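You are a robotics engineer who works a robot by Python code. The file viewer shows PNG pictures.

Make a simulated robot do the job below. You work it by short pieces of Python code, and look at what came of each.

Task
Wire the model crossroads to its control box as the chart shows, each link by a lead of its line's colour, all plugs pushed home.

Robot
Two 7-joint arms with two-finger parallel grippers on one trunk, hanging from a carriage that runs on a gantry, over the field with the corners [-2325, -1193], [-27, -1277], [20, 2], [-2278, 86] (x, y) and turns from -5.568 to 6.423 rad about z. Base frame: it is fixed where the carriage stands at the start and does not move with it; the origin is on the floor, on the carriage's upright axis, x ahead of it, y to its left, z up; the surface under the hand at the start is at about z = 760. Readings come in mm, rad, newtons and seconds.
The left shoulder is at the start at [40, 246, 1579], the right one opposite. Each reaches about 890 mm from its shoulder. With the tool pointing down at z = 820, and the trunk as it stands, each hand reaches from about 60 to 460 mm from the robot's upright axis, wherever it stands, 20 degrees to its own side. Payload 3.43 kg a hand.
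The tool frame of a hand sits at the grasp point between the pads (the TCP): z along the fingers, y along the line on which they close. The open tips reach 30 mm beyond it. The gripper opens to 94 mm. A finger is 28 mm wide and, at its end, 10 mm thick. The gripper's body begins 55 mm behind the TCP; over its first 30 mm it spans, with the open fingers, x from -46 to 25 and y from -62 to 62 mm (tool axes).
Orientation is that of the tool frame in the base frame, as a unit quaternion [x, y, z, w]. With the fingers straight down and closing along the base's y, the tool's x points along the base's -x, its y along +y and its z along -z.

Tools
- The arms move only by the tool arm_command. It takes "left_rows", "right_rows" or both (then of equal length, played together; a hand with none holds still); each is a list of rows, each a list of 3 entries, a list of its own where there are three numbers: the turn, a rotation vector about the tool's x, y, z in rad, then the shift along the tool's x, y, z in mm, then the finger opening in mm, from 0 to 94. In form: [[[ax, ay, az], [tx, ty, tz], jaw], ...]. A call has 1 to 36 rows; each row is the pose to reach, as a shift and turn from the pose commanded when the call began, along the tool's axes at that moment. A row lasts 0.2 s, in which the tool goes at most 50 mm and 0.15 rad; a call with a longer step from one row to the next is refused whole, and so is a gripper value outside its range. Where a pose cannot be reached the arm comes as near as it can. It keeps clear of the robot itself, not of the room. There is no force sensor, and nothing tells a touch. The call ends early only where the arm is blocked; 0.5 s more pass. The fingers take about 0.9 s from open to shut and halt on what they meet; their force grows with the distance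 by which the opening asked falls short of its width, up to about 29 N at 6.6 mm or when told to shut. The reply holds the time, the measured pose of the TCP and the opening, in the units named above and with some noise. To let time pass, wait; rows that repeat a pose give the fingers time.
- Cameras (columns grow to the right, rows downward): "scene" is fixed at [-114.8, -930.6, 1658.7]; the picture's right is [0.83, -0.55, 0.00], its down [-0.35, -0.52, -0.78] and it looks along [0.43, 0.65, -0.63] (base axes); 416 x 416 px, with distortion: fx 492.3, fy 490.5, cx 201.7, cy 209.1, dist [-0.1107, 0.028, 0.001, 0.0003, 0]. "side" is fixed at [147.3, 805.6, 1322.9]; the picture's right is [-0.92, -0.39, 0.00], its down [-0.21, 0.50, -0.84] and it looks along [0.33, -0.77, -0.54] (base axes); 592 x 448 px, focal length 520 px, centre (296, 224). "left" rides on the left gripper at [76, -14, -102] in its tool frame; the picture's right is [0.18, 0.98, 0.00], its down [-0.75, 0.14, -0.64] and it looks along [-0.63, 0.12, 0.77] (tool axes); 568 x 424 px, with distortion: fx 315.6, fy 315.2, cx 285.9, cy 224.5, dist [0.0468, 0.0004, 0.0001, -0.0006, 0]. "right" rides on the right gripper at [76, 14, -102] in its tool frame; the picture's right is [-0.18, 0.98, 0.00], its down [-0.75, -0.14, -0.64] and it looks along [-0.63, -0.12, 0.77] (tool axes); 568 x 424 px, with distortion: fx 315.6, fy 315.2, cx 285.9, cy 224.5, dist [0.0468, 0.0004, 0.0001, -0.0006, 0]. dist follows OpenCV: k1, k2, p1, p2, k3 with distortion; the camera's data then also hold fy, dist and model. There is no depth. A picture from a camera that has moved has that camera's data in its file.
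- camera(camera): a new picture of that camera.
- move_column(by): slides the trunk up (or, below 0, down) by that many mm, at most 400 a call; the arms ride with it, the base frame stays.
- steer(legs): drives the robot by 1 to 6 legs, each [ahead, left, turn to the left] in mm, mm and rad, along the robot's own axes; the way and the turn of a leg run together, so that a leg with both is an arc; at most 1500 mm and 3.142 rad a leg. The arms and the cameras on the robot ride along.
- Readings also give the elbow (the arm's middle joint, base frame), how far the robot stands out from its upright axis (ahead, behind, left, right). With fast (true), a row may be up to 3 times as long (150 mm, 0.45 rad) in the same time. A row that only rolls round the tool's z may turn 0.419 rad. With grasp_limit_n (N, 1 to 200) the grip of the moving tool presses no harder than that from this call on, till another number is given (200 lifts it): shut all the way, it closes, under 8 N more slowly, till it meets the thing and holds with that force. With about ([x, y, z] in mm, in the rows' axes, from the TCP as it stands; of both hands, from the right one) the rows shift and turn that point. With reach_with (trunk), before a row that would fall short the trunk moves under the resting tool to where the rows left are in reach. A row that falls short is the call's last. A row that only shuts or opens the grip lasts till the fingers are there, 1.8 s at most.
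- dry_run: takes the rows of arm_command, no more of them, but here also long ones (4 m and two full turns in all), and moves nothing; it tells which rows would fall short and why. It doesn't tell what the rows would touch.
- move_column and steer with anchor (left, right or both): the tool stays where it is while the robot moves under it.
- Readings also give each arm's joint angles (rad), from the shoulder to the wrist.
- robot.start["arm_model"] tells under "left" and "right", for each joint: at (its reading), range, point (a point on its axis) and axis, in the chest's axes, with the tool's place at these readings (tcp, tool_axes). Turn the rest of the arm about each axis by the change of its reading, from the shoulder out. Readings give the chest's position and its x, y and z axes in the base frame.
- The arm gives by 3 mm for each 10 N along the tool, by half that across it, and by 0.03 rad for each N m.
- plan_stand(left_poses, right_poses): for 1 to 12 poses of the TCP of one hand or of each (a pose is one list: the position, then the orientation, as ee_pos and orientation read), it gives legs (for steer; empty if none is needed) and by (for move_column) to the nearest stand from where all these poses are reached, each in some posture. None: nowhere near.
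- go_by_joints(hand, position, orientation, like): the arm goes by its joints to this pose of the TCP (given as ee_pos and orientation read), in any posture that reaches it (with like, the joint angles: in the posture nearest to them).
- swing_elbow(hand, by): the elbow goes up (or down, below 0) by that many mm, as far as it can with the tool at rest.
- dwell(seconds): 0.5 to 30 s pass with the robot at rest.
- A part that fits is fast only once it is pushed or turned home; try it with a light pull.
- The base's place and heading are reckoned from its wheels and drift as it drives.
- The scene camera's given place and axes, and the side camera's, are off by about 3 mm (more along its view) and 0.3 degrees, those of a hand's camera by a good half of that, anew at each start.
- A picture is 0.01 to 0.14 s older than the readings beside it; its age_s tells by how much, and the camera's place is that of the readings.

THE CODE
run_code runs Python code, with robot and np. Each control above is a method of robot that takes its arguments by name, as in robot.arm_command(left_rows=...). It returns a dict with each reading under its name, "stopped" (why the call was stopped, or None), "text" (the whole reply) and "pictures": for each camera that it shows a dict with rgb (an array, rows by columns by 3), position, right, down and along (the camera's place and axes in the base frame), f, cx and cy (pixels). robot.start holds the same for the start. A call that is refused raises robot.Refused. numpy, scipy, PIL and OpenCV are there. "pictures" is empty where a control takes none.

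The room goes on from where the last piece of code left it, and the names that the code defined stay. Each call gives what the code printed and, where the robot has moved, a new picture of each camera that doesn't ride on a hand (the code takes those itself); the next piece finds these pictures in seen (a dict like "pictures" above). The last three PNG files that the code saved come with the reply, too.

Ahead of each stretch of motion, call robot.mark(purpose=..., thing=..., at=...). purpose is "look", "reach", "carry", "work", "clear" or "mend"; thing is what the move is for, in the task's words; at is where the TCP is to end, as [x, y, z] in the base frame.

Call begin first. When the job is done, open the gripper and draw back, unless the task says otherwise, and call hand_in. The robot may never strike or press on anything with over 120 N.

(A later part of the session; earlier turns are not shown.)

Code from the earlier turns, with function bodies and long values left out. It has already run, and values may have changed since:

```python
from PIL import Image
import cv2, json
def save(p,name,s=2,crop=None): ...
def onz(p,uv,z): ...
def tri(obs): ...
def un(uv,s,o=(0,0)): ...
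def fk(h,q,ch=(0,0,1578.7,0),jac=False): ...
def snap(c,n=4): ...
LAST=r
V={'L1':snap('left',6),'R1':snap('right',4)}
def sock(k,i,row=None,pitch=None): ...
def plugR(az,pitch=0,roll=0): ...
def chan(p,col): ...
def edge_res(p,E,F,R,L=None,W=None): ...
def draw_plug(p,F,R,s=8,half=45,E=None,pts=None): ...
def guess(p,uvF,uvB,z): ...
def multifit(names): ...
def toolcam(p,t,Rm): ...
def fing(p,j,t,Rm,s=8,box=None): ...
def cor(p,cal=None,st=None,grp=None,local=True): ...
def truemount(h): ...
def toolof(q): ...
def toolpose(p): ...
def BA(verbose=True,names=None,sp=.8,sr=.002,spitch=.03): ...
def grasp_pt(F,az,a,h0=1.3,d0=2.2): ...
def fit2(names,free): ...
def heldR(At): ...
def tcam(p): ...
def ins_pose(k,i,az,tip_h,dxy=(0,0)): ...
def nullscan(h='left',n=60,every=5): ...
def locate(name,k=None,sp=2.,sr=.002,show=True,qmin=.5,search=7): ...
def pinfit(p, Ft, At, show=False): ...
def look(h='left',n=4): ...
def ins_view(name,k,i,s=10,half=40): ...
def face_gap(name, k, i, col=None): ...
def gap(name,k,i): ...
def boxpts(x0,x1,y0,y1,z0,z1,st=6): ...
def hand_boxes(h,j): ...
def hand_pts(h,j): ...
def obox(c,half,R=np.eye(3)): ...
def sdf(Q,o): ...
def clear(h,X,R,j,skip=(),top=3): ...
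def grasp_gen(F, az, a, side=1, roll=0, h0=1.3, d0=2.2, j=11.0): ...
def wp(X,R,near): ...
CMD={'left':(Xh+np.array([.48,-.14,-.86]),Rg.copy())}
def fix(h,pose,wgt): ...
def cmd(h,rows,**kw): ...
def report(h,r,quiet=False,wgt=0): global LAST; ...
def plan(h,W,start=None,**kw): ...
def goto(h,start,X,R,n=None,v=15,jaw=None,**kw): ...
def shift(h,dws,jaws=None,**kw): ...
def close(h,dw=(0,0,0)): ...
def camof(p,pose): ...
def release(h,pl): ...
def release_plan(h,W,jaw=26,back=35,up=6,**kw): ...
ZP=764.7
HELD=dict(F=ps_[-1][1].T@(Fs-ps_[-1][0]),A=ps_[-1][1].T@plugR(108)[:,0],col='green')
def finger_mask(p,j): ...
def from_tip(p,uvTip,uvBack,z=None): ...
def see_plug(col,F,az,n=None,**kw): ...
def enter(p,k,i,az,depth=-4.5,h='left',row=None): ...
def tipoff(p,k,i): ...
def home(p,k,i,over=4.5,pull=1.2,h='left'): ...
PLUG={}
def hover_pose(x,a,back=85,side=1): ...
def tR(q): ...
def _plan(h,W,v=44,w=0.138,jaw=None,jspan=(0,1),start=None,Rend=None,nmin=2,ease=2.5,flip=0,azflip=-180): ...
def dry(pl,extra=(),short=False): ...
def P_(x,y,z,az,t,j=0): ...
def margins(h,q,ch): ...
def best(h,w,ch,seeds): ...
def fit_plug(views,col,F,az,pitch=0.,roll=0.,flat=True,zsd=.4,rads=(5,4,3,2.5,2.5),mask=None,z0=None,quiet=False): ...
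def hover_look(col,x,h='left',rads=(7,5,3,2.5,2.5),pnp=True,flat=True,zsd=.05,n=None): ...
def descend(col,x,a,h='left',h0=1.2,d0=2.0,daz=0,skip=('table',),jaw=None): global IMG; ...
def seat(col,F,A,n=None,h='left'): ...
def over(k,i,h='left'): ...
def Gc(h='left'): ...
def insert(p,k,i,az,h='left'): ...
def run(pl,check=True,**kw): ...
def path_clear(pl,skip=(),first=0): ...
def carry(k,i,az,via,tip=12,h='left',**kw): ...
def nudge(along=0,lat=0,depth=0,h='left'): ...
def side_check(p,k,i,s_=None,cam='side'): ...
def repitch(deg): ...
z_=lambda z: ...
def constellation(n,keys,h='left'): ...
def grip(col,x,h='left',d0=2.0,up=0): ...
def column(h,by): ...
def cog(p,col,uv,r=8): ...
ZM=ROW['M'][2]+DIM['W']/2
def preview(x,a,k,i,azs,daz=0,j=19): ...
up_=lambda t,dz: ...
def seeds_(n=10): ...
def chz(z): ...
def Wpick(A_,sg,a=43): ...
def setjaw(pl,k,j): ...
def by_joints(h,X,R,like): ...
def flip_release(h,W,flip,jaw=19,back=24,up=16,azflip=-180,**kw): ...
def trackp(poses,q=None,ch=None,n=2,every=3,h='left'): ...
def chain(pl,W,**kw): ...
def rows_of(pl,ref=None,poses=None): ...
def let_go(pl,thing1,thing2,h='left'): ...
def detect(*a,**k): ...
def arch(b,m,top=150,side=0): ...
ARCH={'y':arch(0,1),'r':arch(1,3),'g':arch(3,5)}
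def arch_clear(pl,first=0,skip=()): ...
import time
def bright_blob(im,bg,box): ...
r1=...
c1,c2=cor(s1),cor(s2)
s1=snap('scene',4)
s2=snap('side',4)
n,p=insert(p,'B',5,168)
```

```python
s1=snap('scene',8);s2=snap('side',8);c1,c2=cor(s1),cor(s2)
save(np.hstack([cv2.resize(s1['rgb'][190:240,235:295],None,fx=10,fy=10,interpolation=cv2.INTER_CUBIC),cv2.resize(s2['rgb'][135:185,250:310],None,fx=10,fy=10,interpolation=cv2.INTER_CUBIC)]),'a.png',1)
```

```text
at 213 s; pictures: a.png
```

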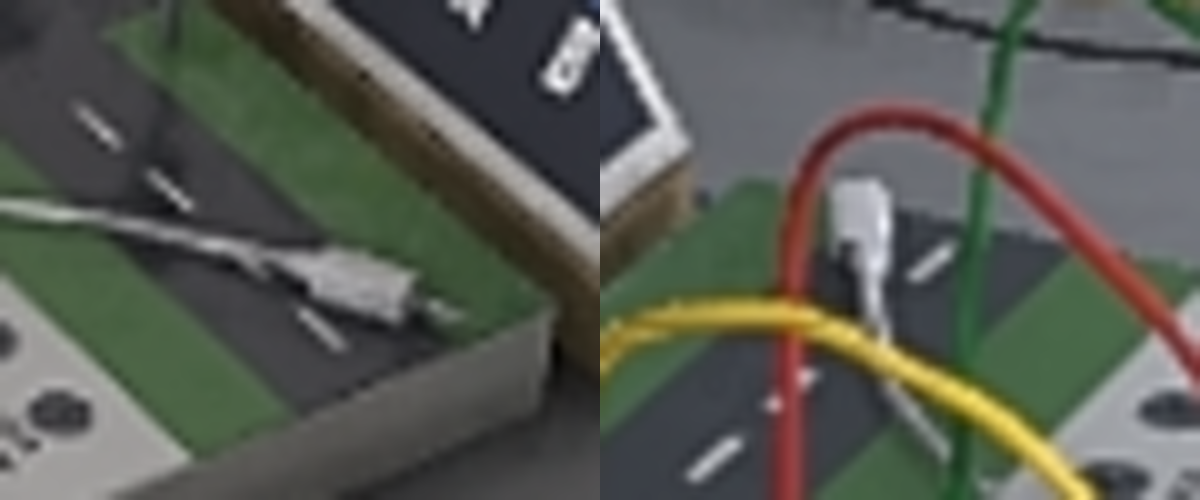

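```python
F,az=guess(c1,un((411,300),10,(235,190)),un((308,270),10,(235,190)),ZM);print(F,az)
x2,E=fit_plug([c1,c2],'white',F,az,zsd=1.5,flat=False,rads=(2.5,2,1.5,1.5))
save(np.hstack([draw_plug(c,x2[:3],plugR(*x2[3:]),s=14,half=18,E=e) for c,e in zip((c1,c2),E)]),'a.png',1)
x2=np.r_[x2[:2],ZM,x2[3],0,0]
for a in (52,58):
    print(a, clear('left',*grasp_gen(x2[:3],x2[3],a),24,skip=('model',)));out=preview(x2,a,'M',7,(-45,-35,-25,-15,0,10))
```

```text
[ 618.79 -188.56  804.67] -59.114093822753226
white F [ 618.03 -187.53  805.45] az/pitch/roll [-54.01   4.79  -1.99] bias -0.01 rms 0.20 [14, 8]
52 [(29.1, 'post3'), (41.2, 'table'), (41.6, 'M5c')]
 insert az -45 [(42.3, 'table'), (46.9, 'chart'), (49.6, 'M5')]
 insert az -35 [(34.7, 'chart'), (38.6, 'post3'), (42.3, 'table')]
 insert az -25 [(23.6, 'post3'), (26.7, 'chart'), (42.3, 'table')]
 insert az -15 [(8.7, 'post3'), (23.3, 'chart'), (42.3, 'table')]
 insert az 0 [(14.7, 'post3'), (20.8, 'chart'), (42.3, 'table')]
 insert az 10 [(8.1, 'post3'), (24.8, 'chart'), (39.2, 'M5')]
58 [(25.5, 'M5c'), (29.1, 'post3'), (33.8, 'M5')]
 insert az -45 [(42.3, 'table'), (49.6, 'M5'), (52.0, 'post3')]
 insert az -35 [(38.7, 'post3'), (42.3, 'table'), (46.8, 'chart')]
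 insert az -25 [(24.1, 'post3'), (39.3, 'chart'), (42.3, 'table')]
 insert az -15 [(17.0, 'post3'), (36.1, 'chart'), (42.3, 'table')]
 insert az 0 [(11.8, 'post3'), (33.7, 'chart'), (42.3, 'table')]
 insert az 10 [(6.5, 'post3'), (37.6, 'chart'), (39.1, 'M5')]
at 213 s; pictures: a.png
```

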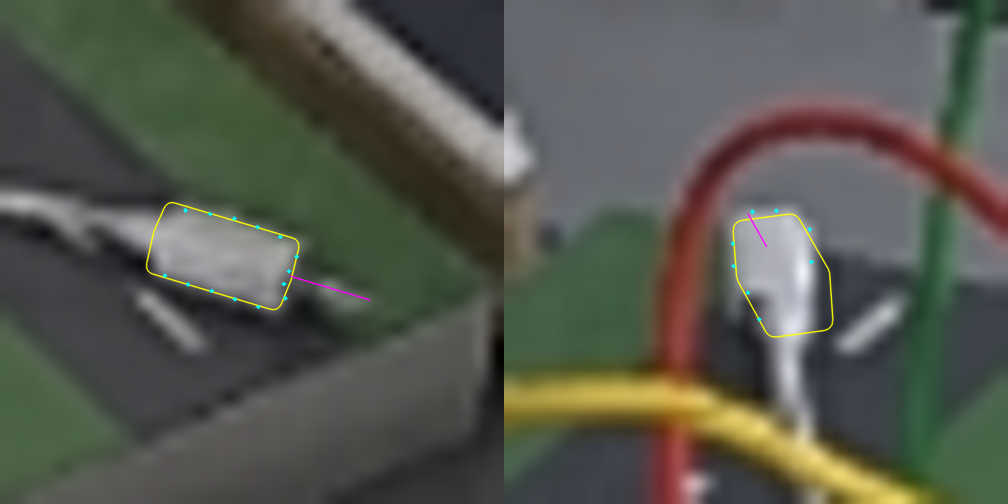

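```python
x2=np.r_[618.5,-188,ZM,-59,0,0];D=165
Xh,Rh=hover_pose(x2,46,back=65);wh=wp(Xh,Rh,-58);Xg,Rg=grasp_gen(x2[:3],x2[3],54);print(np.round(wh))
arch_clear(dict(h='left',poses=[(Xg,Rg,24),(Xh,Rh,24)]))
out=preview(x2,54,'M',7,(-28,))
W=[(325,-15,900,-13,43,175),(385,-55,985,-22,40,130),(490,-105,1030,-40,40,60),(wh[0],wh[1],wh[2]+D,*wh[3:])]
pl=flip_release('left',W,-1,Rend=Rh);setjaw(pl,10,24);path_clear(pl,skip=('B5','box'));arch_clear(pl)
W2=[wp(Xg,Rg,-58),(600,-160,850,-55,45),(565,-125,880,-42,5),(535,-105,865,-30,-30),wp(*out[-28][:2],-28)]
dry(pl);p2=chain(pl,[(a,b,c+D,d,e) for a,b,c,d,e in W2]);dry(p2);trackp(p2['poses'],n=1,every=7)
```

```text
[ 585. -132.  874.  -59.   46.]
arches {'y': (69, 0), 'r': (17, 0), 'g': (3, 0)}
 insert az -28 [(28.3, 'post3'), (32.7, 'chart'), (42.3, 'table')]
clearance [(9.6, 'B4', 0), (13.1, 'B4c', 0), (41.7, 'B3', 0), (69.5, 'B3c', 2)]
arches {'y': (131, 0), 'r': (97, 0), 'g': (47, 0)}
32 rows: every row is in reach
49 rows: every row is in reach
0 0.46/4 e0 [-0.18  0.24 -1.22  0.76  1.01 -0.58  1.46] cam 1.40 [ 252.  136. 1292.]
7 0.26/4 e0 [-0.32  0.6  -1.16  1.63  1.21 -0.77  0.26] cam 0.99 [ 330.  227. 1340.]
14 0.59/4 e0 [-0.39  0.76 -0.89  1.82  0.88 -0.75 -0.59] cam 1.00 [ 368.  255. 1374.]
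21 0.68/3 e0 [-0.07  1.07 -1.16  1.84  0.56 -0.73 -0.99] cam 1.10 [ 471.  226. 1437.]
28 0.81/3 e0 [ 0.08  1.17 -1.21  1.7   0.4  -0.42 -1.7 ] cam 1.41 [ 499.  217. 1468.]
35 1.02/3 e0 [ 0.17  1.05 -1.21  1.49  0.35 -0.33 -1.87] cam 1.45 [ 492.  188. 1435.]
42 0.37/4 e0 [ 0.7   1.03 -1.29  1.46 -1.1  -0.31 -0.98] cam 1.33 [ 540.  109. 1476.]
48 0.25/2 e0 [ 0.94  0.4  -2.32  0.41 -1.05  0.93 -0.92] cam 1.56 [ 467.  -76. 1417.]
at 213 s; pictures: scene, side
```

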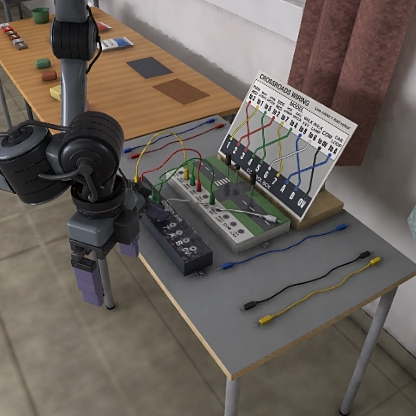

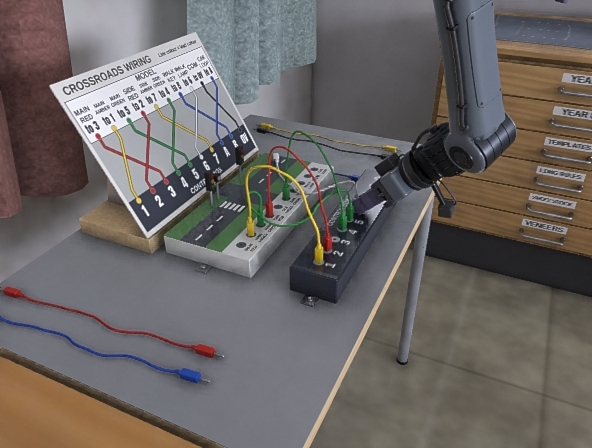

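```python
D=190
Xh,Rh=hover_pose(x2,40,back=65);wh=wp(Xh,Rh,-58);Xg,Rg=grasp_gen(x2[:3],x2[3],48);print(np.round(wh))
arch_clear(dict(h='left',poses=[(Xg,Rg,24),(Xh,Rh,24)]))
out=preview(x2,48,'M',7,(-33,))
W=[(325,-15,900,-13,43,175),(385,-55,990,-22,40,130),(490,-105,1045,-40,38,60),(wh[0],wh[1],wh[2]+D,*wh[3:])]
pl=flip_release('left',W,-1,Rend=Rh);setjaw(pl,10,24);path_clear(pl,skip=('B5','box'))
W2=[wp(Xg,Rg,-58),(600,-165,850,-55,40),(565,-130,880,-45,0),(535,-107,865,-35,-36),wp(*out[-33][:2],-33)]
if dry(chain(pl,[(a,b,c+D,d,e) for a,b,c,d,e in W2])):
    r=let_go(pl,'white plug in socket 6','white lead, second plug');column('left',-D)
    n,x2=hover_look('white',x2)
```

```text
[ 587. -136.  879.  -59.   40.]
arches {'y': (89, 0), 'r': (41, 0), 'g': (2, 0)}
 insert az -33 [(25.2, 'chart'), (35.4, 'post3'), (42.3, 'table')]
clearance [(9.6, 'B4', 0), (13.1, 'B4c', 0), (41.7, 'B3', 0), (69.6, 'B3c', 2)]
49 rows: every row is in reach
32 rows: every row is in reach
t=220.7 G [ 588. -136. 1067.] az -58.8 tilt 40.1 jaw 23.9 q [ 0.47  1.3  -1.56  1.77  0.23 -0.42 -1.72] chest 1623.0 read-cmd [ 0.6 -0.4 -1.6] [-0.2  0.1  0.2]
chest moved -187.3
t=223.6 G [ 587. -136.  879.] az -58.9 tilt 40.1 jaw 23.9 q [ 0.48  1.3  -1.57  1.77  0.23 -0.42 -1.72] chest 1435.7 read-cmd [ 0.1  0.1 -0.1] [-0.3  0.2  0.1]
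white F [ 619.62 -188.83  804.67] az/pitch/roll [-61.81   0.     0.  ] bias 0.50 rms 0.19 [55]
at 224 s; pictures: scene, side, a.png
```

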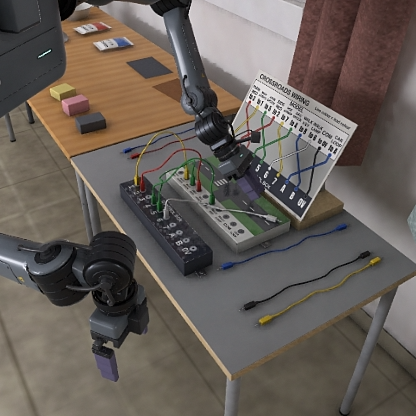

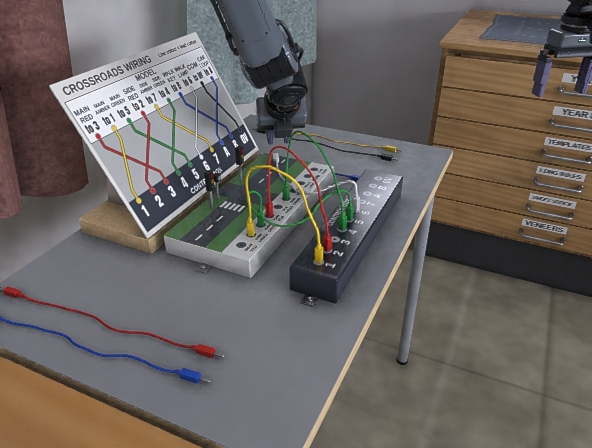

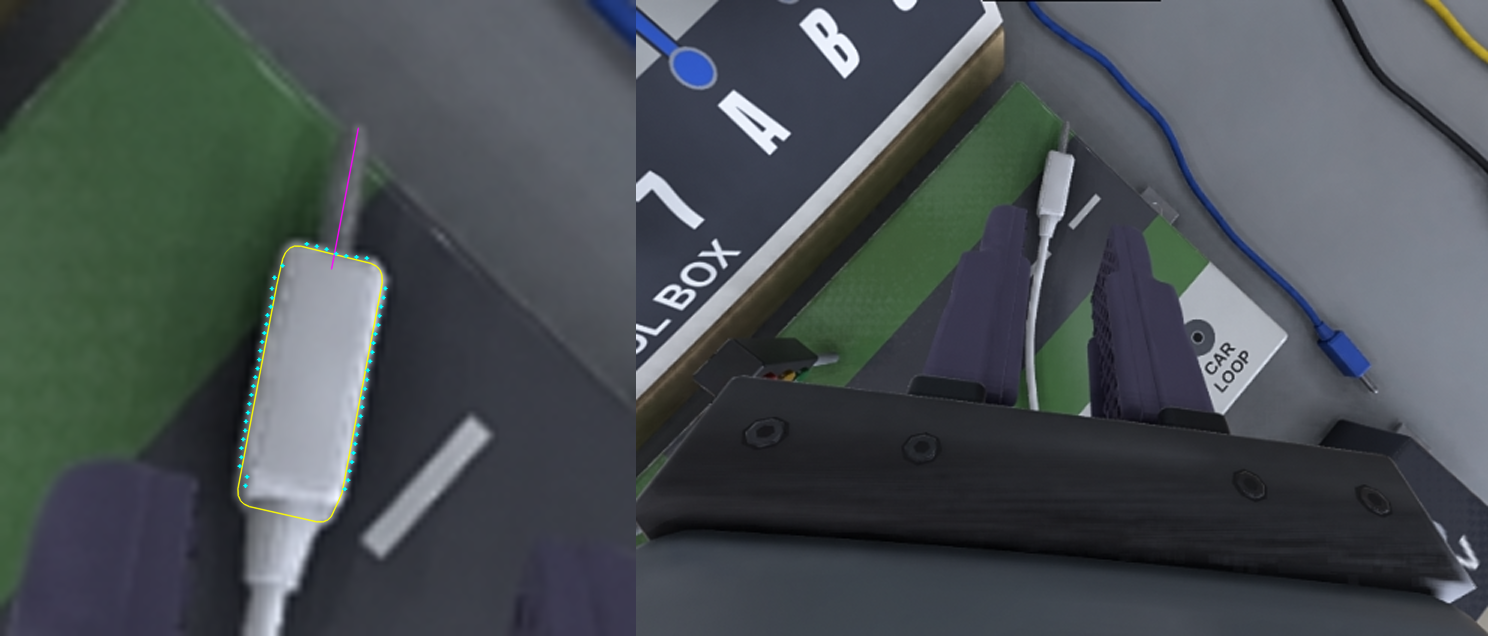

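```python
def corner_px(n,uv,w=5):
    g=cv2.cvtColor(V[n]['rgb'],cv2.COLOR_RGB2GRAY).astype(np.float32);c=np.array([[uv]],np.float32)
    return cv2.cornerSubPix(g,c,(w,w),(-1,-1),(3,30,.01))[0,0]
pa=cor(V['L66']);pb=camof(V[n],CMD['left'])
A=onz(pa,[un((1006-636,40),1.5),un((1274-636,286),1.5),un((1183.5-636,283),1.5)],799.);B=onz(pb,[un((1019-636,82),1.5),un((1287-636,333),1.5),un((1197-636,337),1.5)],799.)
print(A,B,B-A,np.linalg.norm(A[0]-A[1]),np.linalg.norm(B[0]-B[1]))
p=locate(n,qmin=.5);print('pnp-cmd',toolof(p)[0]-CMD['left'][0])
```

```text
[[ 654.8  -204.94  799.  ]
 [ 479.3  -198.12  799.  ]
 [ 515.03 -169.14  799.  ]] [[ 655.81 -204.22  799.  ]
 [ 481.32 -198.31  799.  ]
 [ 515.72 -167.81  799.  ]] [[ 1.02  0.72  0.  ]
 [ 2.02 -0.19  0.  ]
 [ 0.69  1.34  0.  ]] 175.62747297589166 174.59315119892648
L81 M9  corr [-0.34 -0.66  0.28] [-0.  0.  0.] rms 0.00
pnp-cmd [-0.25 -0.54  0.2 ]
at 224 s; pictures: none, as the robot has not moved
```

```python
x2=descend('white',x2,48,skip=('model',),h0=1.1)
n=look();p=locate(n,qmin=.6);print('pnp-cmd',toolof(p)[0]-CMD['left'][0])
```

```text
clearance [(15.3, 'post3', 4), (41.0, 'table', 5), (49.8, 'chart', 5), (57.7, 'M5c', 3)]
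6 rows: every row is in reach
t=225.2 G [ 611. -174.  815.] az -61.8 tilt 47.8 jaw 23.9 q [ 0.43  1.06 -1.57  1.4   0.41 -0.24 -1.78] chest 1435.7 read-cmd [ 0.4 -1.4 -1.8] [ 0.3 -0.   0. ]
white F [ 619.21 -189.94  804.67] az/pitch/roll [-61.98   0.     0.  ] bias 0.82 rms 0.15 [74]
in tool F [ 3.83  0.87 42.8 ] A [0.67 0.   0.74]
no sockets
pnp-cmd [ 0.4  -1.33 -1.73]
at 225 s; pictures: scene, side, a.png
```

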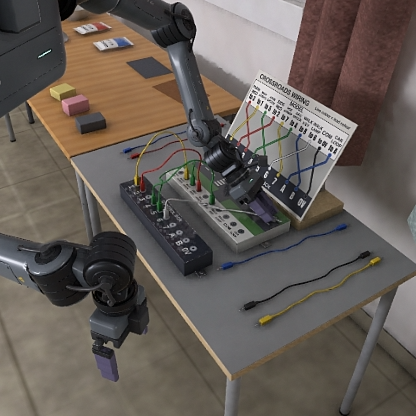

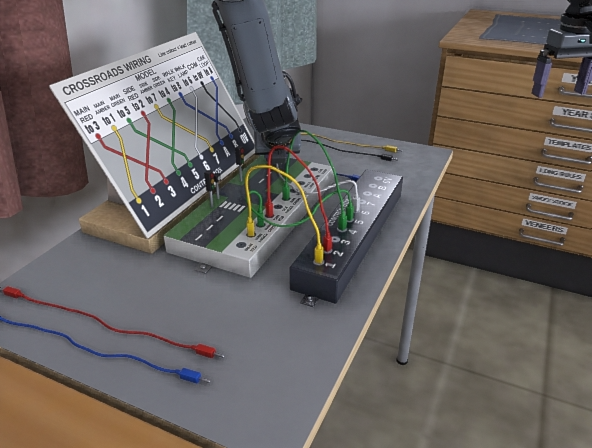

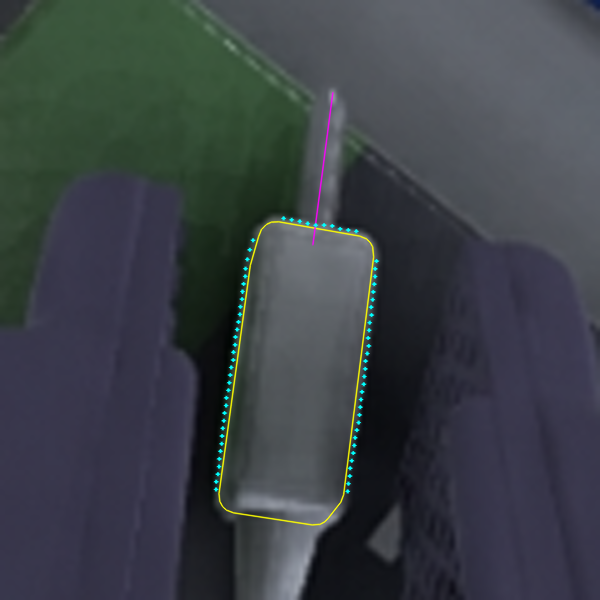

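```python
n=grip('white',x2,up=.3)
im0=np.array(Image.open('a.png'));save(im0,'b.png',.8)
n,p=carry('M',7,-33,[(604,-168,848,-60,39),(570,-140,882,-48,0),(537,-110,868,-35,-36)],v=40)
save(V[n]['rgb'],'c.png',2)
```

```text
t=225.9 G [ 610. -174.  817.] az -61.7 tilt 47.8 jaw 11.0 q [ 0.43  1.06 -1.57  1.4   0.41 -0.24 -1.78] chest 1435.7 read-cmd [-0.3 -0.4 -0.8] [0.2 0.  0.1]
seat [ 1.22 -0.1  -0.  ] {'F': array([ 3.96, -0.1 , 43.38]), 'A': array([ 0.67, -0.  ,  0.74]), 'col': 'white'} tip corner behind face 3.2
at home [(25.7, 'chart'), (35.6, 'post3'), (43.3, 'table')]
clearance [(22.8, 'post3', 1), (25.6, 'model', 1), (40.1, 'chart', 14), (65.0, 'table', 1)]
15 rows: every row is in reach
t=229.5 G [ 529. -105.  847.] az -33.0 tilt -41.9 jaw 11.0 q [ 1.02  0.38 -2.34  0.42 -1.36  0.97 -1.2 ] chest 1432.6 read-cmd [ 0.5 -1.1  0.2] [-0.2 -0.1 -0. ]
L85 M4 M6 M7 M8 M9  corr [ 0.43  0.34 -0.71] [-0.04 -0.   -0.05] rms 0.05
pnp-cmd [ 0.86 -0.75 -0.48]
tip - socket [ 0.97 -0.96 11.46] lean deg [ 0.07 -0.19]
at 230 s; pictures: scene, side, b.png, a.png, c.png
```

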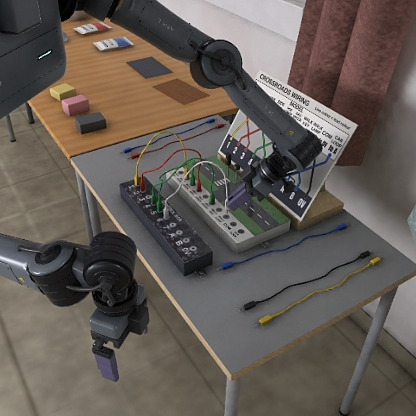

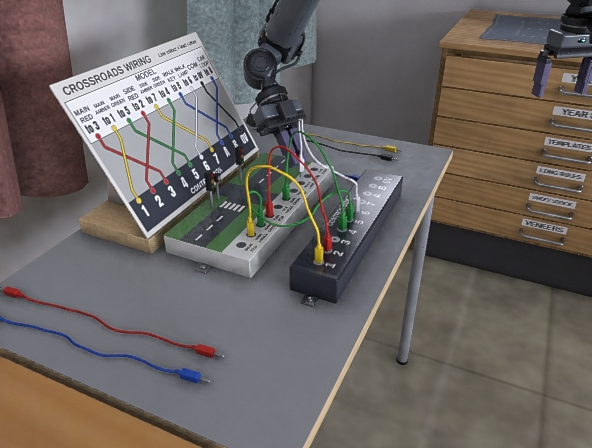

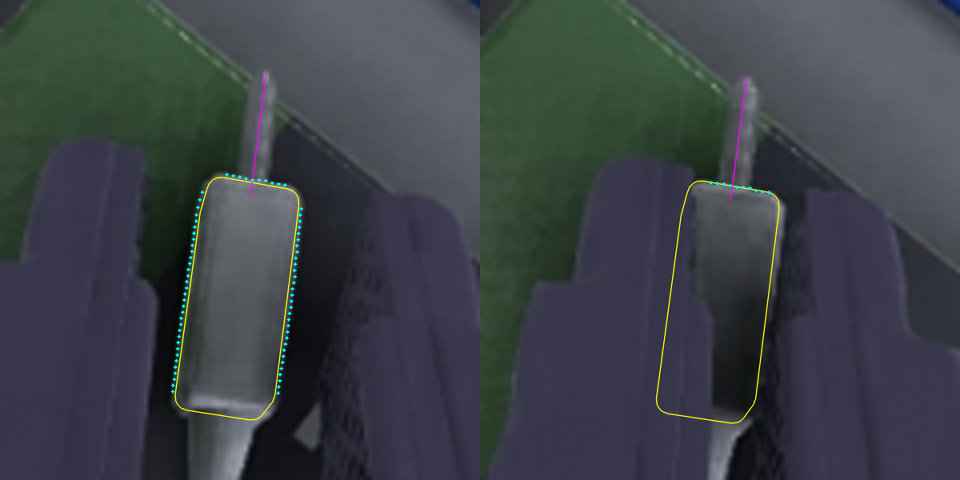

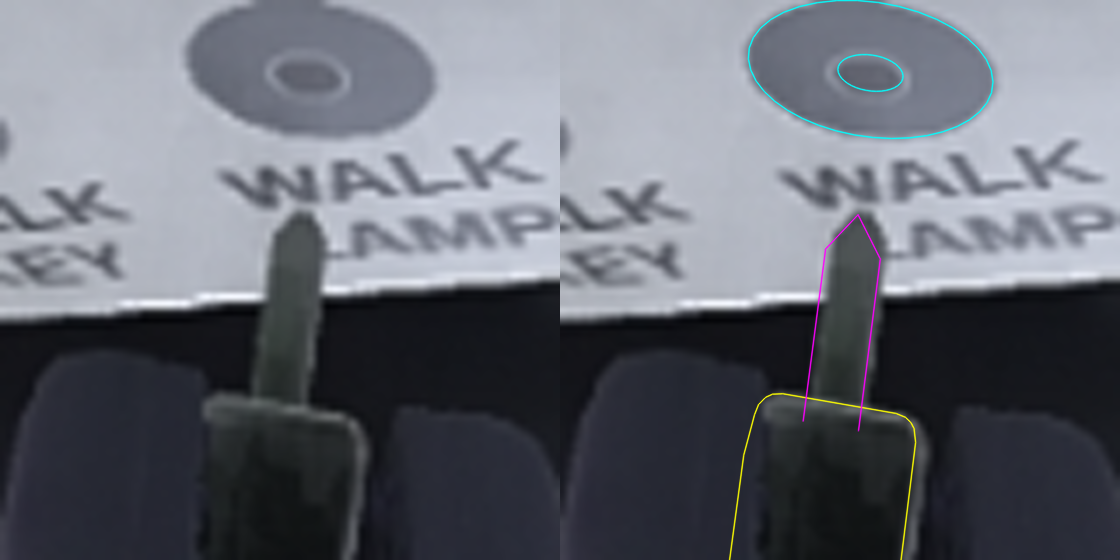

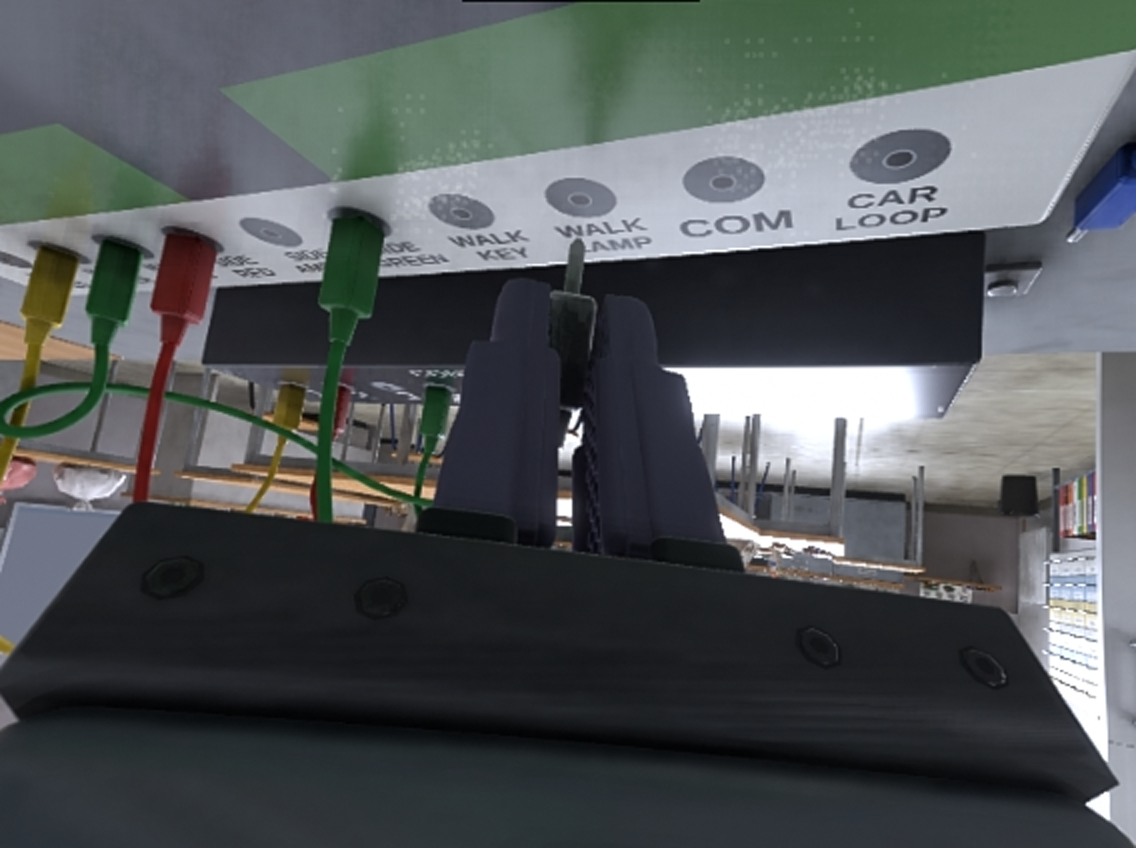

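```python
nudge(.2,.35)
def dry_down(mm=36):
    X,R=CMD['left'];return dry(dict(h='left',start=(X,R),poses=[(X-[0,0,d],R,0) for d in np.linspace(5,mm,8)]))
if dry_down():n,p=insert(p,'M',7,-33)
```

```text
8 rows: every row is in reach
t=230.7 G [ 528. -104.  832.] az -33.2 tilt -42.1 jaw 11.0 q [ 1.03  0.38 -2.46  0.48 -1.18  1.05 -1.04] chest 1435.7 read-cmd [-0.6 -0.2  1.3] [-0.   0.1 -0.2]
L86 M4 M6 M7 M8 M9  corr [0.05 1.01 0.24] [-0.03  0.    0.05] rms 0.04
tip - socket [-0.99  1.18 -2.74] lean deg [-0.1   0.02]
CHECK ENTRY
at 231 s; pictures: scene, side, a.png
```

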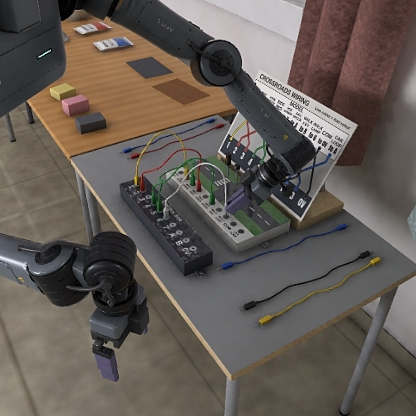

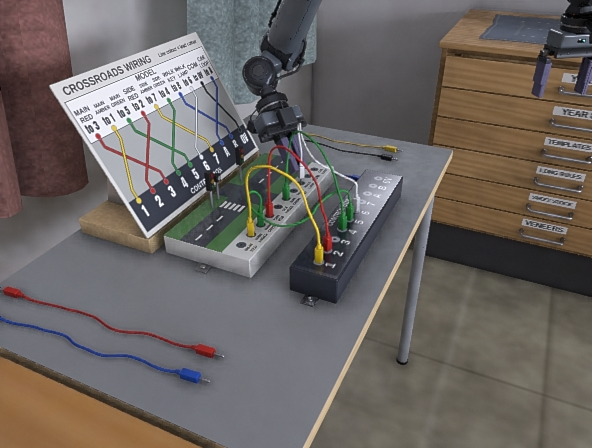

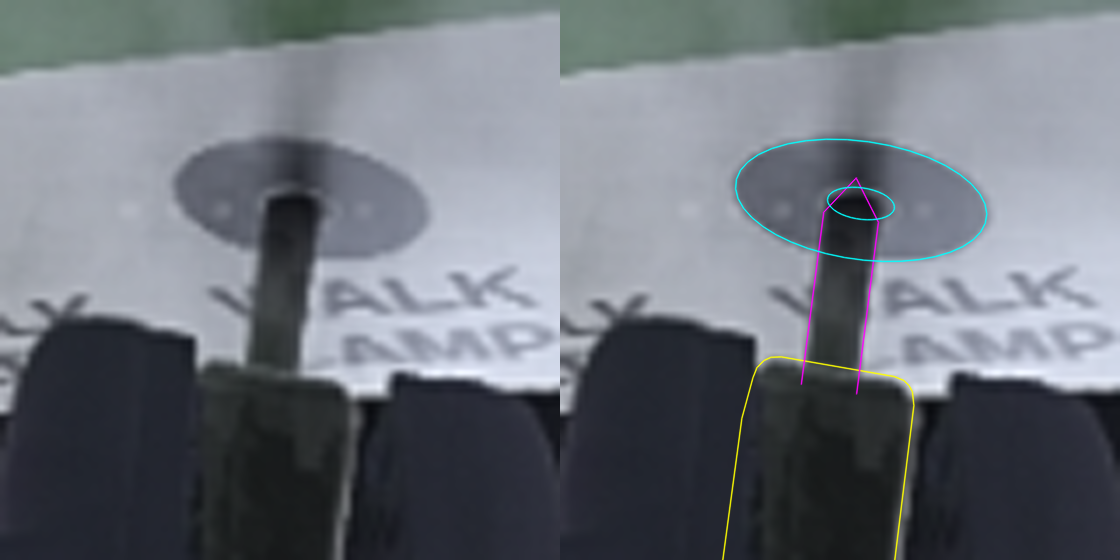

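```python
n,p=home(p,'M',7,over=5.2)
```

```text
t=231.8 G [ 528. -102.  817.] az -33.1 tilt -42.2 jaw 11.0 q [ 0.99  0.34 -2.57  0.42 -1.06  1.16 -0.95] chest 1435.8 read-cmd [ 0.9 -0.3  3.2] [ 0.1  0.1 -0.1]
L87 M4 M6 M8 M9  corr [-0.41 -0.66  0.95] [-0.02  0.    0.03] rms 0.04
tip - socket [ -1.04   0.66 -16.95] lean deg [-0.17  0.13]
profile -1.5:38,40,42 -1.2:30,32,34 -0.9:29,30,32 -0.6:29,30,33 -0.3:30,31,34 0.0:36,38,41 0.3:44,46,49 0.6:38,40,42 0.9:26,28,30 1.2:22,24,25 1.5:22,24,25 1.8:23,25,27
t=232.5 G [ 528. -103.  819.] az -33.2 tilt -41.7 jaw 11.0 q [ 1.    0.35 -2.52  0.43 -1.1   1.11 -0.98] chest 1435.5 read-cmd [ 1.  -1.2 -0.6] [-0.3 -0.3 -0.3]
L88 M4 M6 M8 M9  corr [-0.87  0.37 -0.55] [0.02 0.   0.08] rms 0.04
tip - socket [ -0.95   0.6  -16.89] lean deg [ 0.26 -0.18]
profile -1.5:28,29,31 -1.2:23,24,26 -0.9:22,23,26 -0.6:22,22,25 -0.3:22,23,25 0.0:26,27,30 0.3:37,38,41 0.6:39,41,43 0.9:29,30,32 1.2:22,24,25 1.5:21,23,24 1.8:22,23,24
rose under the pull 0.06
at 233 s; pictures: scene, side, a.png
```

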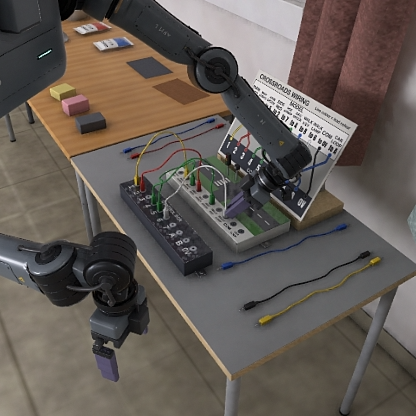

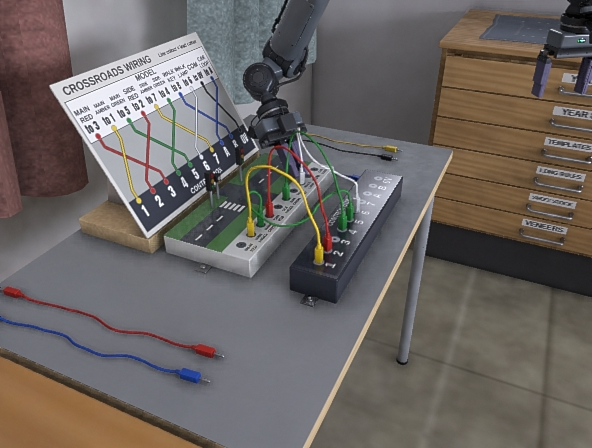

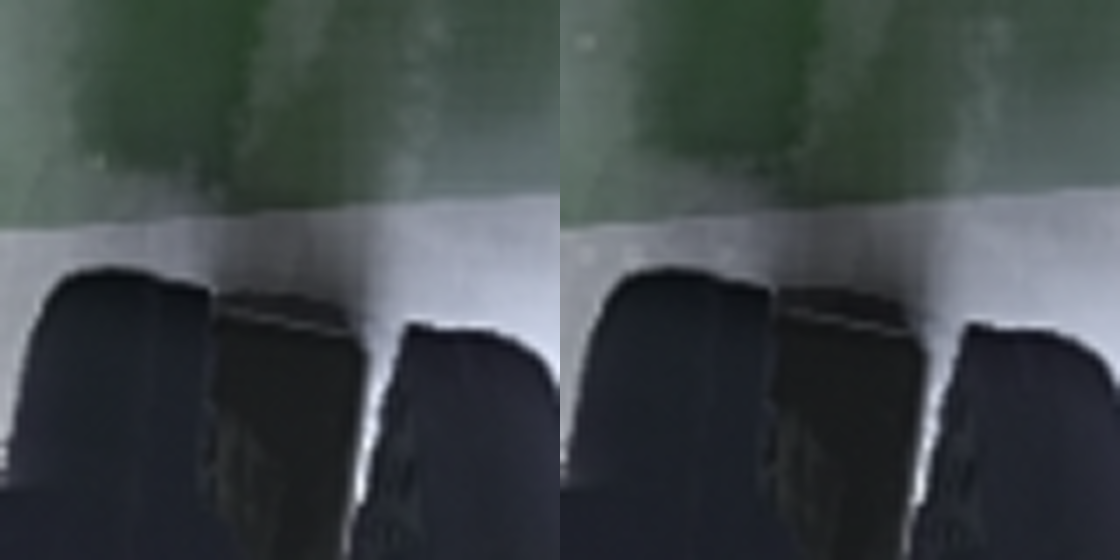

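```python
ARCH['w']=arch(5,7)
xt=np.r_[500,-330,ZP,-70,0,0]
for a in (48,52,56,60):
    Xg,Rg=grasp_gen(xt[:3],xt[3],a);H0=dict(HELD);HELD.update(F=Rg.T@(xt[:3]-Xg),A=Rg.T@plugR(xt[3])[:,0])
    for key in (4,6):
        print('M',key,a,[(az,clear('left',*ins_pose('M',key,az,-16)[:2],19,skip=('model','box'))[0]) for az in (-30,-20,-10,0,10,20,30)])
    HELD.update(H0)
B6=sock('B',6)
for d in (-60,-66,-72,-85,-100):
    F=np.r_[B6[:2]+298*np.array([np.cos(np.radians(d)),np.sin(np.radians(d))]),ZP]
    print(d,F.round(),[(o,a,clear('left',*grasp_gen(F,d+o,a),24,skip=('table',))[0]) for o in (0,-25) for a in (52,56)])
s1=snap('scene',8);c1=cor(s1)
for name,uvs in (('blue',[(560,631),(610,615),(655,601),(690,597),(730,576),(770,564),(810,550)]),('black',[(612,727),(650,714),(690,688),(740,675),(780,664),(810,644),(865,615)])):
    print(name,onz(c1,[un(u,2.4) for u in uvs],761.)[:,:2].round().tolist())
```

```text
M 4 48 [(-30, (3.1, 'M5c')), (-20, (6.3, 'M5c')), (-10, (7.5, 'post1')), (0, (5.2, 'post1')), (10, (8.1, 'M3c')), (20, (5.2, 'M3c')), (30, (2.2, 'M3c'))]
M 6 48 [(-30, (0.1, 'post3')), (-20, (2.3, 'post3')), (-10, (4.8, 'post3')), (0, (6.3, 'post3')), (10, (4.8, 'post3')), (20, (2.4, 'post3')), (30, (-4.2, 'post2'))]
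M 4 52 [(-30, (1.8, 'post3')), (-20, (6.3, 'M5c')), (-10, (8.9, 'M5c')), (0, (11.2, 'M3c')), (10, (7.6, 'M3c')), (20, (4.9, 'M3c')), (30, (1.7, 'M3c'))]
M 6 52 [(-30, (3.4, 'M7c')), (-20, (6.3, 'M7c')), (-10, (8.9, 'M7c')), (0, (11.2, 'M5c')), (10, (7.6, 'M5c')), (20, (2.2, 'post2')), (30, (-1.7, 'post2'))]
M 4 56 [(-30, (0.3, 'post3')), (-20, (6.1, 'M5c')), (-10, (8.2, 'M5c')), (0, (10.2, 'M3c')), (10, (7.3, 'M3c')), (20, (4.8, 'M3c')), (30, (1.7, 'M3c'))]
M 6 56 [(-30, (3.6, 'M7c')), (-20, (6.1, 'M7c')), (-10, (8.2, 'M7c')), (0, (10.2, 'M5c')), (10, (7.3, 'M5c')), (20, (4.8, 'M5c')), (30, (1.7, 'M5c'))]
M 4 60 [(-30, (0.3, 'post3')), (-20, (5.8, 'M5c')), (-10, (7.7, 'M5c')), (0, (9.3, 'M3c')), (10, (6.4, 'post1')), (20, (4.4, 'post1')), (30, (1.9, 'M3c'))]
M 6 60 [(-30, (3.1, 'M7c')), (-20, (5.8, 'M7c')), (-10, (7.7, 'M7c')), (0, (9.3, 'M5c')), (10, (7.4, 'M5c')), (20, (5.2, 'M5c')), (30, (1.9, 'M5c'))]
-60 [ 521. -314.  765.] [(0, 52, (-2.1, 'model')), (0, 56, (-7.9, 'model')), (-25, 52, (-6.2, 'model')), (-25, 56, (-7.9, 'model'))]
-66 [ 493. -328.  765.] [(0, 52, (6.3, 'model')), (0, 56, (2.1, 'model')), (-25, 52, (3.8, 'model')), (-25, 56, (-2.5, 'model'))]
-72 [ 464. -339.  765.] [(0, 52, (12.5, 'box')), (0, 56, (3.8, 'box')), (-25, 52, (10.8, 'model')), (-25, 56, (2.9, 'model'))]
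-85 [ 398. -352.  765.] [(0, 52, (12.1, 'box')), (0, 56, (3.7, 'box')), (-25, 52, (17.7, 'box')), (-25, 56, (10.3, 'box'))]
-100 [ 320. -349.  765.] [(0, 52, (11.5, 'box')), (0, 56, (3.5, 'box')), (-25, 52, (16.6, 'box')), (-25, 56, (9.4, 'box'))]
blue [[452.0, -223.0], [512.0, -234.0], [567.0, -244.0], [604.0, -260.0], [665.0, -259.0], [718.0, -270.0], [775.0, -278.0]]
black [[415.0, -360.0], [457.0, -368.0], [513.0, -364.0], [569.0, -379.0], [615.0, -391.0], [662.0, -388.0], [746.0, -390.0]]
at 233 s; pictures: none, as the robot has not moved
```

```python
xy=np.r_[386.6,-414.7,ZP,177.5,0,0];zc0=LAST['chest position'][2];print(zc0,LAST['left_joint angles'],Gc())
def off(W,dz):return [(w[0],w[1],w[2]+dz,*w[3:]) for w in W]
for sg,o in ((-1,-360),(1,0)):
  for zp,zk in ((1250,1480),(1250,1430)):
    A_=177.5+o;Xg,Rg=grasp_gen(xy[:3],xy[3],44);wg=wp(Xg,Rg,A_);Xh,Rh=hover_pose(xy,36,back=65);wh=wp(Xh,Rh,A_);D=zc0-zp
    W=[(560,-135,890,-33+sg*5,-32),(520,-230,970,(-33+A_)/2,-5),(wh[0]+8,wh[1]+40,wh[2]+D,A_-sg*14,24),(wh[0],wh[1],wh[2]+D,A_,36)]
    pl=release_plan('left',W,jaw=19,back=24,up=22,Rend=Rh);p2=chain(pl,off([wg],D),v=26)
    print(sg,zp,zk,end=' ');dry(p2);w_,qg=trackp(p2['poses'],n=1,every=0);print('  pick margin %.2f'%w_,qg)
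    for azl in (150,130):
        W3=off([(490,-405,1075,170+o,-15),(470,-330,1095,(170+azl)/2+o,-38),(440,-262,1065,azl+o,-43),(410,-170,1010,azl+o,-45),(370,-75,920,158+o,-45),(360,-52,850,162+o,-45),(360,-52,818,162+o,-45)],zc0-zk)
        p3=chain(p2,W3);w_,q_=trackp(p3['poses'][len(p2['poses']):],q=qg,n=1,every=0);print('  az',azl,'margin %.2f'%w_,q_,end=' ');dry(p3)
```

```text
1435.5 [0.997, 0.349, -2.522, 0.433, -1.096, 1.112, -0.981] [ 527.16 -102.17  819.83]
-1 1250 1480 32 rows: every row is in reach
  pick margin 0.04 [ 1.4   0.22 -2.41  0.8  -0.43  1.16 -2.69]
  az 150 margin -32.50 [ 0.62  0.4  -2.21  1.51 -1.28 -1.58 -2.28] 56 rows: short: row 31, 32, 33, 34, 35, 36 (row 31: joint 3, 5 at its end (1 is at the shoulder); short by 34.0 mm and 0.017 rad; another posture of the arm reaches the last pose)
  az 130 margin -7.73 [ 0.65  0.44 -2.23  1.56 -1.05 -1.58 -2.49] 58 rows: short: row 30, 31, 32 (row 30: joint 3, 7 at its end (1 is at the shoulder); short by 10.0 mm and 0.035 rad; another posture of the arm reaches the last pose)
-1 1250 1430 32 rows: every row is in reach
  pick margin 0.04 [ 1.4   0.22 -2.41  0.8  -0.43  1.16 -2.69]
  az 150 margin -54.12 [ 0.45  0.62 -1.83  1.72 -1.38 -1.81 -2.48] 56 rows: short: row 31, 32, 33, 34, 35, 36 (row 31: joint 3, 5 at its end (1 is at the shoulder); short by 31.0 mm and 0.017 rad; another posture of the arm reaches the last pose)
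  az 130 margin 0.00 [ 0.5   0.62 -1.89  1.74 -1.28 -1.78 -2.54] 58 rows: every row is in reach
1 1250 1480 39 rows: every row is in reach
  pick margin 0.00 [ 1.26  0.05 -2.26  0.37 -1.07  1.25  3.  ]
  az 150 margin -41.86 [ 0.74  0.49 -2.49  1.66  0.1  -1.59  2.86] 63 rows: short: row 27, 28, 29, 30, 31, 32, 33, 34, 35, 36 (row 27: joint 5, 7 at its end (1 is at the shoulder); short by 17.0 mm and 0.401 rad; another posture of the arm reaches the last pose)
  az 130 margin -32.53 [-0.49  0.37 -0.84  1.54  1.14 -0.5   0.73] 65 rows: short: row 26, 27, 28, 29, 30 (row 26: joint 5, 7 at its end (1 is at the shoulder); short by 12.0 mm and 0.192 rad; another posture of the arm reaches the last pose)
1 1250 1430 39 rows: every row is in reach
  pick margin 0.00 [ 1.26  0.05 -2.26  0.37 -1.07  1.25  3.  ]
  az 150 margin -60.77 [ 0.83  0.55 -2.51  1.86  0.04 -1.68  2.89] 63 rows: short: row 26, 27, 28, 29, 30, 31, 32, 33, 34, 35, 36 (row 26: joint 5, 7 at its end (1 is at the shoulder); short by 16.0 mm and 0.175 rad; another posture of the arm reaches the last pose)
  az 130 margin -50.04 [-0.63  0.33 -0.68  1.77  1.13 -0.47  0.51] 65 rows: short: row 25, 26, 27, 28, 29, 30, 31, 32, 33, 34, 35, 36 (row 25: joint 5, 7 at its end (1 is at the shoulder); short by 4.0 mm and 0.035 rad; another posture of the arm reaches the last pose)
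at 233 s; pictures: scene, side
```

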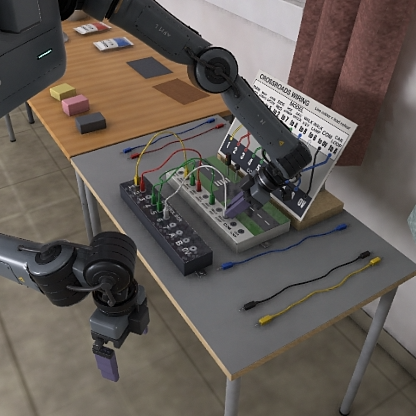

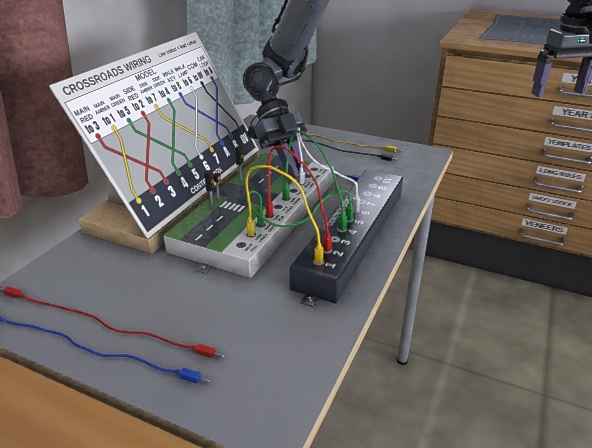

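```python
def seqposes(W,step=45):
    W=np.array(W,float);out=[]
    for a,b in zip(W[:-1],W[1:]):
        m=max(2,int(max(np.linalg.norm(b[:3]-a[:3])/step,np.abs(b[3:]-a[3:]).max()/9)))
        out+=[P_(*(a+(b-a)*s)) for s in np.arange(1,m+1)/m]
    return out
A_=177.5-360;Xg,Rg=grasp_gen(xy[:3],xy[3],44);wg=wp(Xg,Rg,A_)
for zp in (1230,1260,1290):print(zp,best('left',wg,chz(zp),[np.array([1.4,0.22,-2.41,0.8,-0.43,1.16,-2.69])]))
qg=best('left',wg,chz(1260),[np.array([1.4,0.22,-2.41,0.8,-0.43,1.16,-2.69])])[1]
t0=time.time();res=[]
for zk in (1380,1430,1480):
  for azl in (125,140,155):
    for t in (-20,-32,-45):
        W3=[(wg[0],wg[1],wg[2]+zk-1260,A_,44),(490,-405,1075,-190,-15),(470,-330,1095,(170+azl)/2-360,t),(440,-262,1065,azl-360,t),(410,-170,1010,azl-360,t),(370,-75,920,(azl+160)/2-360,(t-45)/2),(360,-52,850,160-360,-46),(360,-52,818,160-360,-46)]
        w_,q_=trackp(seqposes(W3),q=qg,ch=chz(zk),n=2,every=0);res.append((round(w_,2),zk,azl,t))
print(sorted(res)[::-1][:12],time.time()-t0)
```

```text
1230 (np.float64(0.17068019354756592), array([ 1.45,  0.25, -2.39,  0.88, -0.45,  1.14, -2.69]))
1260 (np.float64(0.15041686005443067), array([ 1.37,  0.2 , -2.42,  0.75, -0.41,  1.17, -2.69]))
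1290 (np.float64(0.12267776903417138), array([ 1.27,  0.14, -2.44,  0.58, -0.37,  1.23, -2.69]))
[(np.float64(0.11), 1480, 155, -20), (np.float64(0.03), 1480, 140, -32), (np.float64(0.0), 1430, 140, -20), (np.float64(-2.86), 1480, 140, -45), (np.float64(-4.57), 1480, 140, -20), (np.float64(-6.3), 1380, 125, -45), (np.float64(-14.38), 1430, 125, -45), (np.float64(-16.79), 1380, 125, -32), (np.float64(-16.99), 1430, 140, -32), (np.float64(-19.59), 1430, 125, -32), (np.float64(-20.63), 1480, 155, -32), (np.float64(-21.85), 1430, 140, -45)] 7.473664045333862
at 233 s; pictures: none, as the robot has not moved
```

```python
s1=snap('scene',8);s2=snap('side',8);c1,c2=cor(s1),cor(s2)
xy,E=fit_plug([c1,c2],'yellow',PLUG['Ryellowf'][:3].copy(),PLUG['Ryellowf'][3],zsd=.05,rads=(2.5,2,1.5));print(PLUG['Ryellowf'])
xy=np.r_[774,-429,ZP,0,0,0]
for a in (45,52):
  Xg,Rg=grasp_gen(xy[:3],xy[3],a);wg=wp(Xg,Rg,0)
  for zp in (1280,1240,1200,1160):
    m,q=best('left',wg,chz(zp),[np.array([0.9,0.33,-1.05,0.76,0,-1.16,-1.52]),np.array([1.2,0.3,-2.2,0.6,0,0,-.5]),np.array([1.2,0.5,-1.6,0.6,-1,0,-.5])]);print(a,zp,'%.2f/%d'%(m,margins('left',q,chz(zp)).argmin()),q,fk('left',q,chz(zp))[2][3].round())
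```

```text
yellow F [ 775.64 -426.3   764.71] az/pitch/roll [-2.55  0.   -0.  ] bias 0.12 rms 0.18 [12, 0]
[ 774.34 -428.37  764.71    1.91    0.      0.  ]
45 1280 -9.22/3 [ 0.95  0.16 -0.92  0.31  0.01 -0.89 -1.6 ] [ 425. -153. 1099.]
45 1240 0.48/3 [ 0.94  0.25 -0.89  0.51 -0.04 -1.05 -1.6 ] [ 445. -133. 1058.]
45 1200 0.69/3 [ 0.94  0.35 -0.9   0.72 -0.2  -1.17 -1.48] [ 469. -109. 1024.]
45 1160 0.78/3 [ 1.01  0.41 -0.92  0.81 -0.48 -1.23 -1.24] [ 488. -103. 1005.]
52 1280 -8.89/3 [ 1.05 -0.06 -1.15  0.03  0.   -0.68 -1.42] [ 366. -208. 1125.]
52 1240 0.47/3 [ 0.95  0.25 -1.1   0.51 -0.02 -1.05 -1.45] [ 444. -133. 1058.]
52 1200 0.70/3 [ 0.96  0.36 -1.09  0.74 -0.16 -1.18 -1.37] [ 472. -108. 1026.]
52 1160 0.77/5 [ 1.03  0.43 -1.1   0.85 -0.41 -1.24 -1.17] [ 491. -100. 1007.]
at 233 s; pictures: none, as the robot has not moved
```

```python
xy=np.r_[775,-428,ZP,-1,0,0];zp=1245;D=zc0-zp
Xg,Rg=grasp_gen(xy[:3],xy[3],46);wg=wp(Xg,Rg,0);Xh,Rh=hover_pose(xy,38,back=65);wh=wp(Xh,Rh,0);print(np.round(wh))
W=[(562,-135,893,-32,-30),(600,-260,985,-20,5),(wh[0]-25,wh[1]+25,wh[2]+D,-5,32),(wh[0],wh[1],wh[2]+D,*wh[3:])]
pl=release_plan('left',W,jaw=19,back=24,up=22,Rend=Rh);setjaw(pl,8,24);path_clear(pl,skip=('M7','model'));arch_clear(pl)
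p2=chain(pl,off([wg],D),v=26);dry(p2);w_,qg=trackp(p2['poses'],n=1,every=0);print('  pick margin %.2f'%w_,qg)
for zk in (1440,1490):
    W3=off([(660,-420,1110,-8,42,0),(540,-350,1115,-32,42,-95),(440,-262,1068,-50,43,-180),(410,-170,1010,-42,44,-180),(370,-75,920,-24,44,-180),(360,-52,850,-18,44,-180),(360,-52,818,-18,44,-180)],zc0-zk)
    p3=chain(p2,W3);w_,q_=trackp(p3['poses'][len(p2['poses']):],q=qg,n=1,every=6);print(zk,'margin %.2f'%w_,q_,end=' ');dry(p3)
```

```text
[ 716. -427.  840.   -1.   38.]
clearance [(29.2, 'chart', 0), (36.2, 'post3', 0), (47.6, 'M5', 0), (58.9, 'M5c', 1)]
arches {'y': (198, 0), 'r': (126, 0), 'g': (54, 0), 'w': (9, 0)}
21 rows: every row is in reach
  pick margin 0.04 [ 1.13  0.15 -1.43  0.21 -0.55 -0.75 -0.9 ]
0 0.32/3 e0 [ 1.15  0.22 -1.5   0.36 -0.65 -0.78 -0.77] cam 1.02 [ 448. -165. 1300.]
6 0.02/4 e0 [ 1.37  0.57 -1.54  1.44 -1.45 -0.89  0.25] cam 0.88 [ 534.  -89. 1376.]
12 0.09/4 e0 [ 1.49  0.69 -1.75  1.79 -1.38 -0.84  1.26] cam 1.14 [ 554.  -55. 1407.]
18 0.23/4 e0 [ 1.64  0.76 -1.99  2.07 -1.23 -0.87  2.19] cam 1.55 [ 563.  -34. 1440.]
24 0.22/3 e0 [ 1.34  0.95 -1.84  2.29 -1.04 -1.13  2.76] cam 1.62 [ 571.   36. 1377.]
30 0.00/6 e0 [ 0.99  0.77 -2.37  2.21 -0.42 -1.75  3.  ] cam 1.41 [ 534.   21. 1275.]
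34 0.06/2 e0 [ 0.82  0.55 -2.51  1.83  0.06 -1.64  2.87] cam 1.46 [ 485.   -9. 1214.]
1440 margin 0.00 [ 0.82  0.55 -2.51  1.83  0.06 -1.64  2.87] 56 rows: every row is in reach
0 0.33/3 e0 [ 1.15  0.22 -1.51  0.37 -0.66 -0.77 -0.75] cam 1.02 [ 448. -164. 1300.]
6 0.16/4 e0 [ 0.87  0.56 -0.93  1.46 -1.31 -1.3  -0.1 ] cam 0.47 [ 505.  -45. 1257.]
12 0.36/7 e0 [ 0.43  0.58 -0.55  1.82 -0.86 -1.44  0.11] cam 0.36 [ 463.   42. 1181.]
18 0.46/3 e0 [ 0.26  0.7  -0.55  2.05 -0.71 -1.35  0.88] cam 0.79 [ 461.  105. 1182.]
24 0.27/3 e0 [ 0.53  1.06 -1.54  2.24  0.57 -1.2   1.11] cam 1.01 [ 524.  142. 1269.]
30 0.08/4 e0 [-0.37  0.58 -1.11  1.79  1.38 -0.71  0.62] cam 1.11 [ 317.  236. 1152.]
33 0.31/4 e0 [-0.42  0.42 -0.94  1.5   1.15 -0.57  0.81] cam 1.23 [ 267.  225. 1136.]
1490 margin 0.02 [-0.42  0.42 -0.94  1.5   1.15 -0.57  0.81] 55 rows: every row is in reach
at 233 s; pictures: scene, side
```

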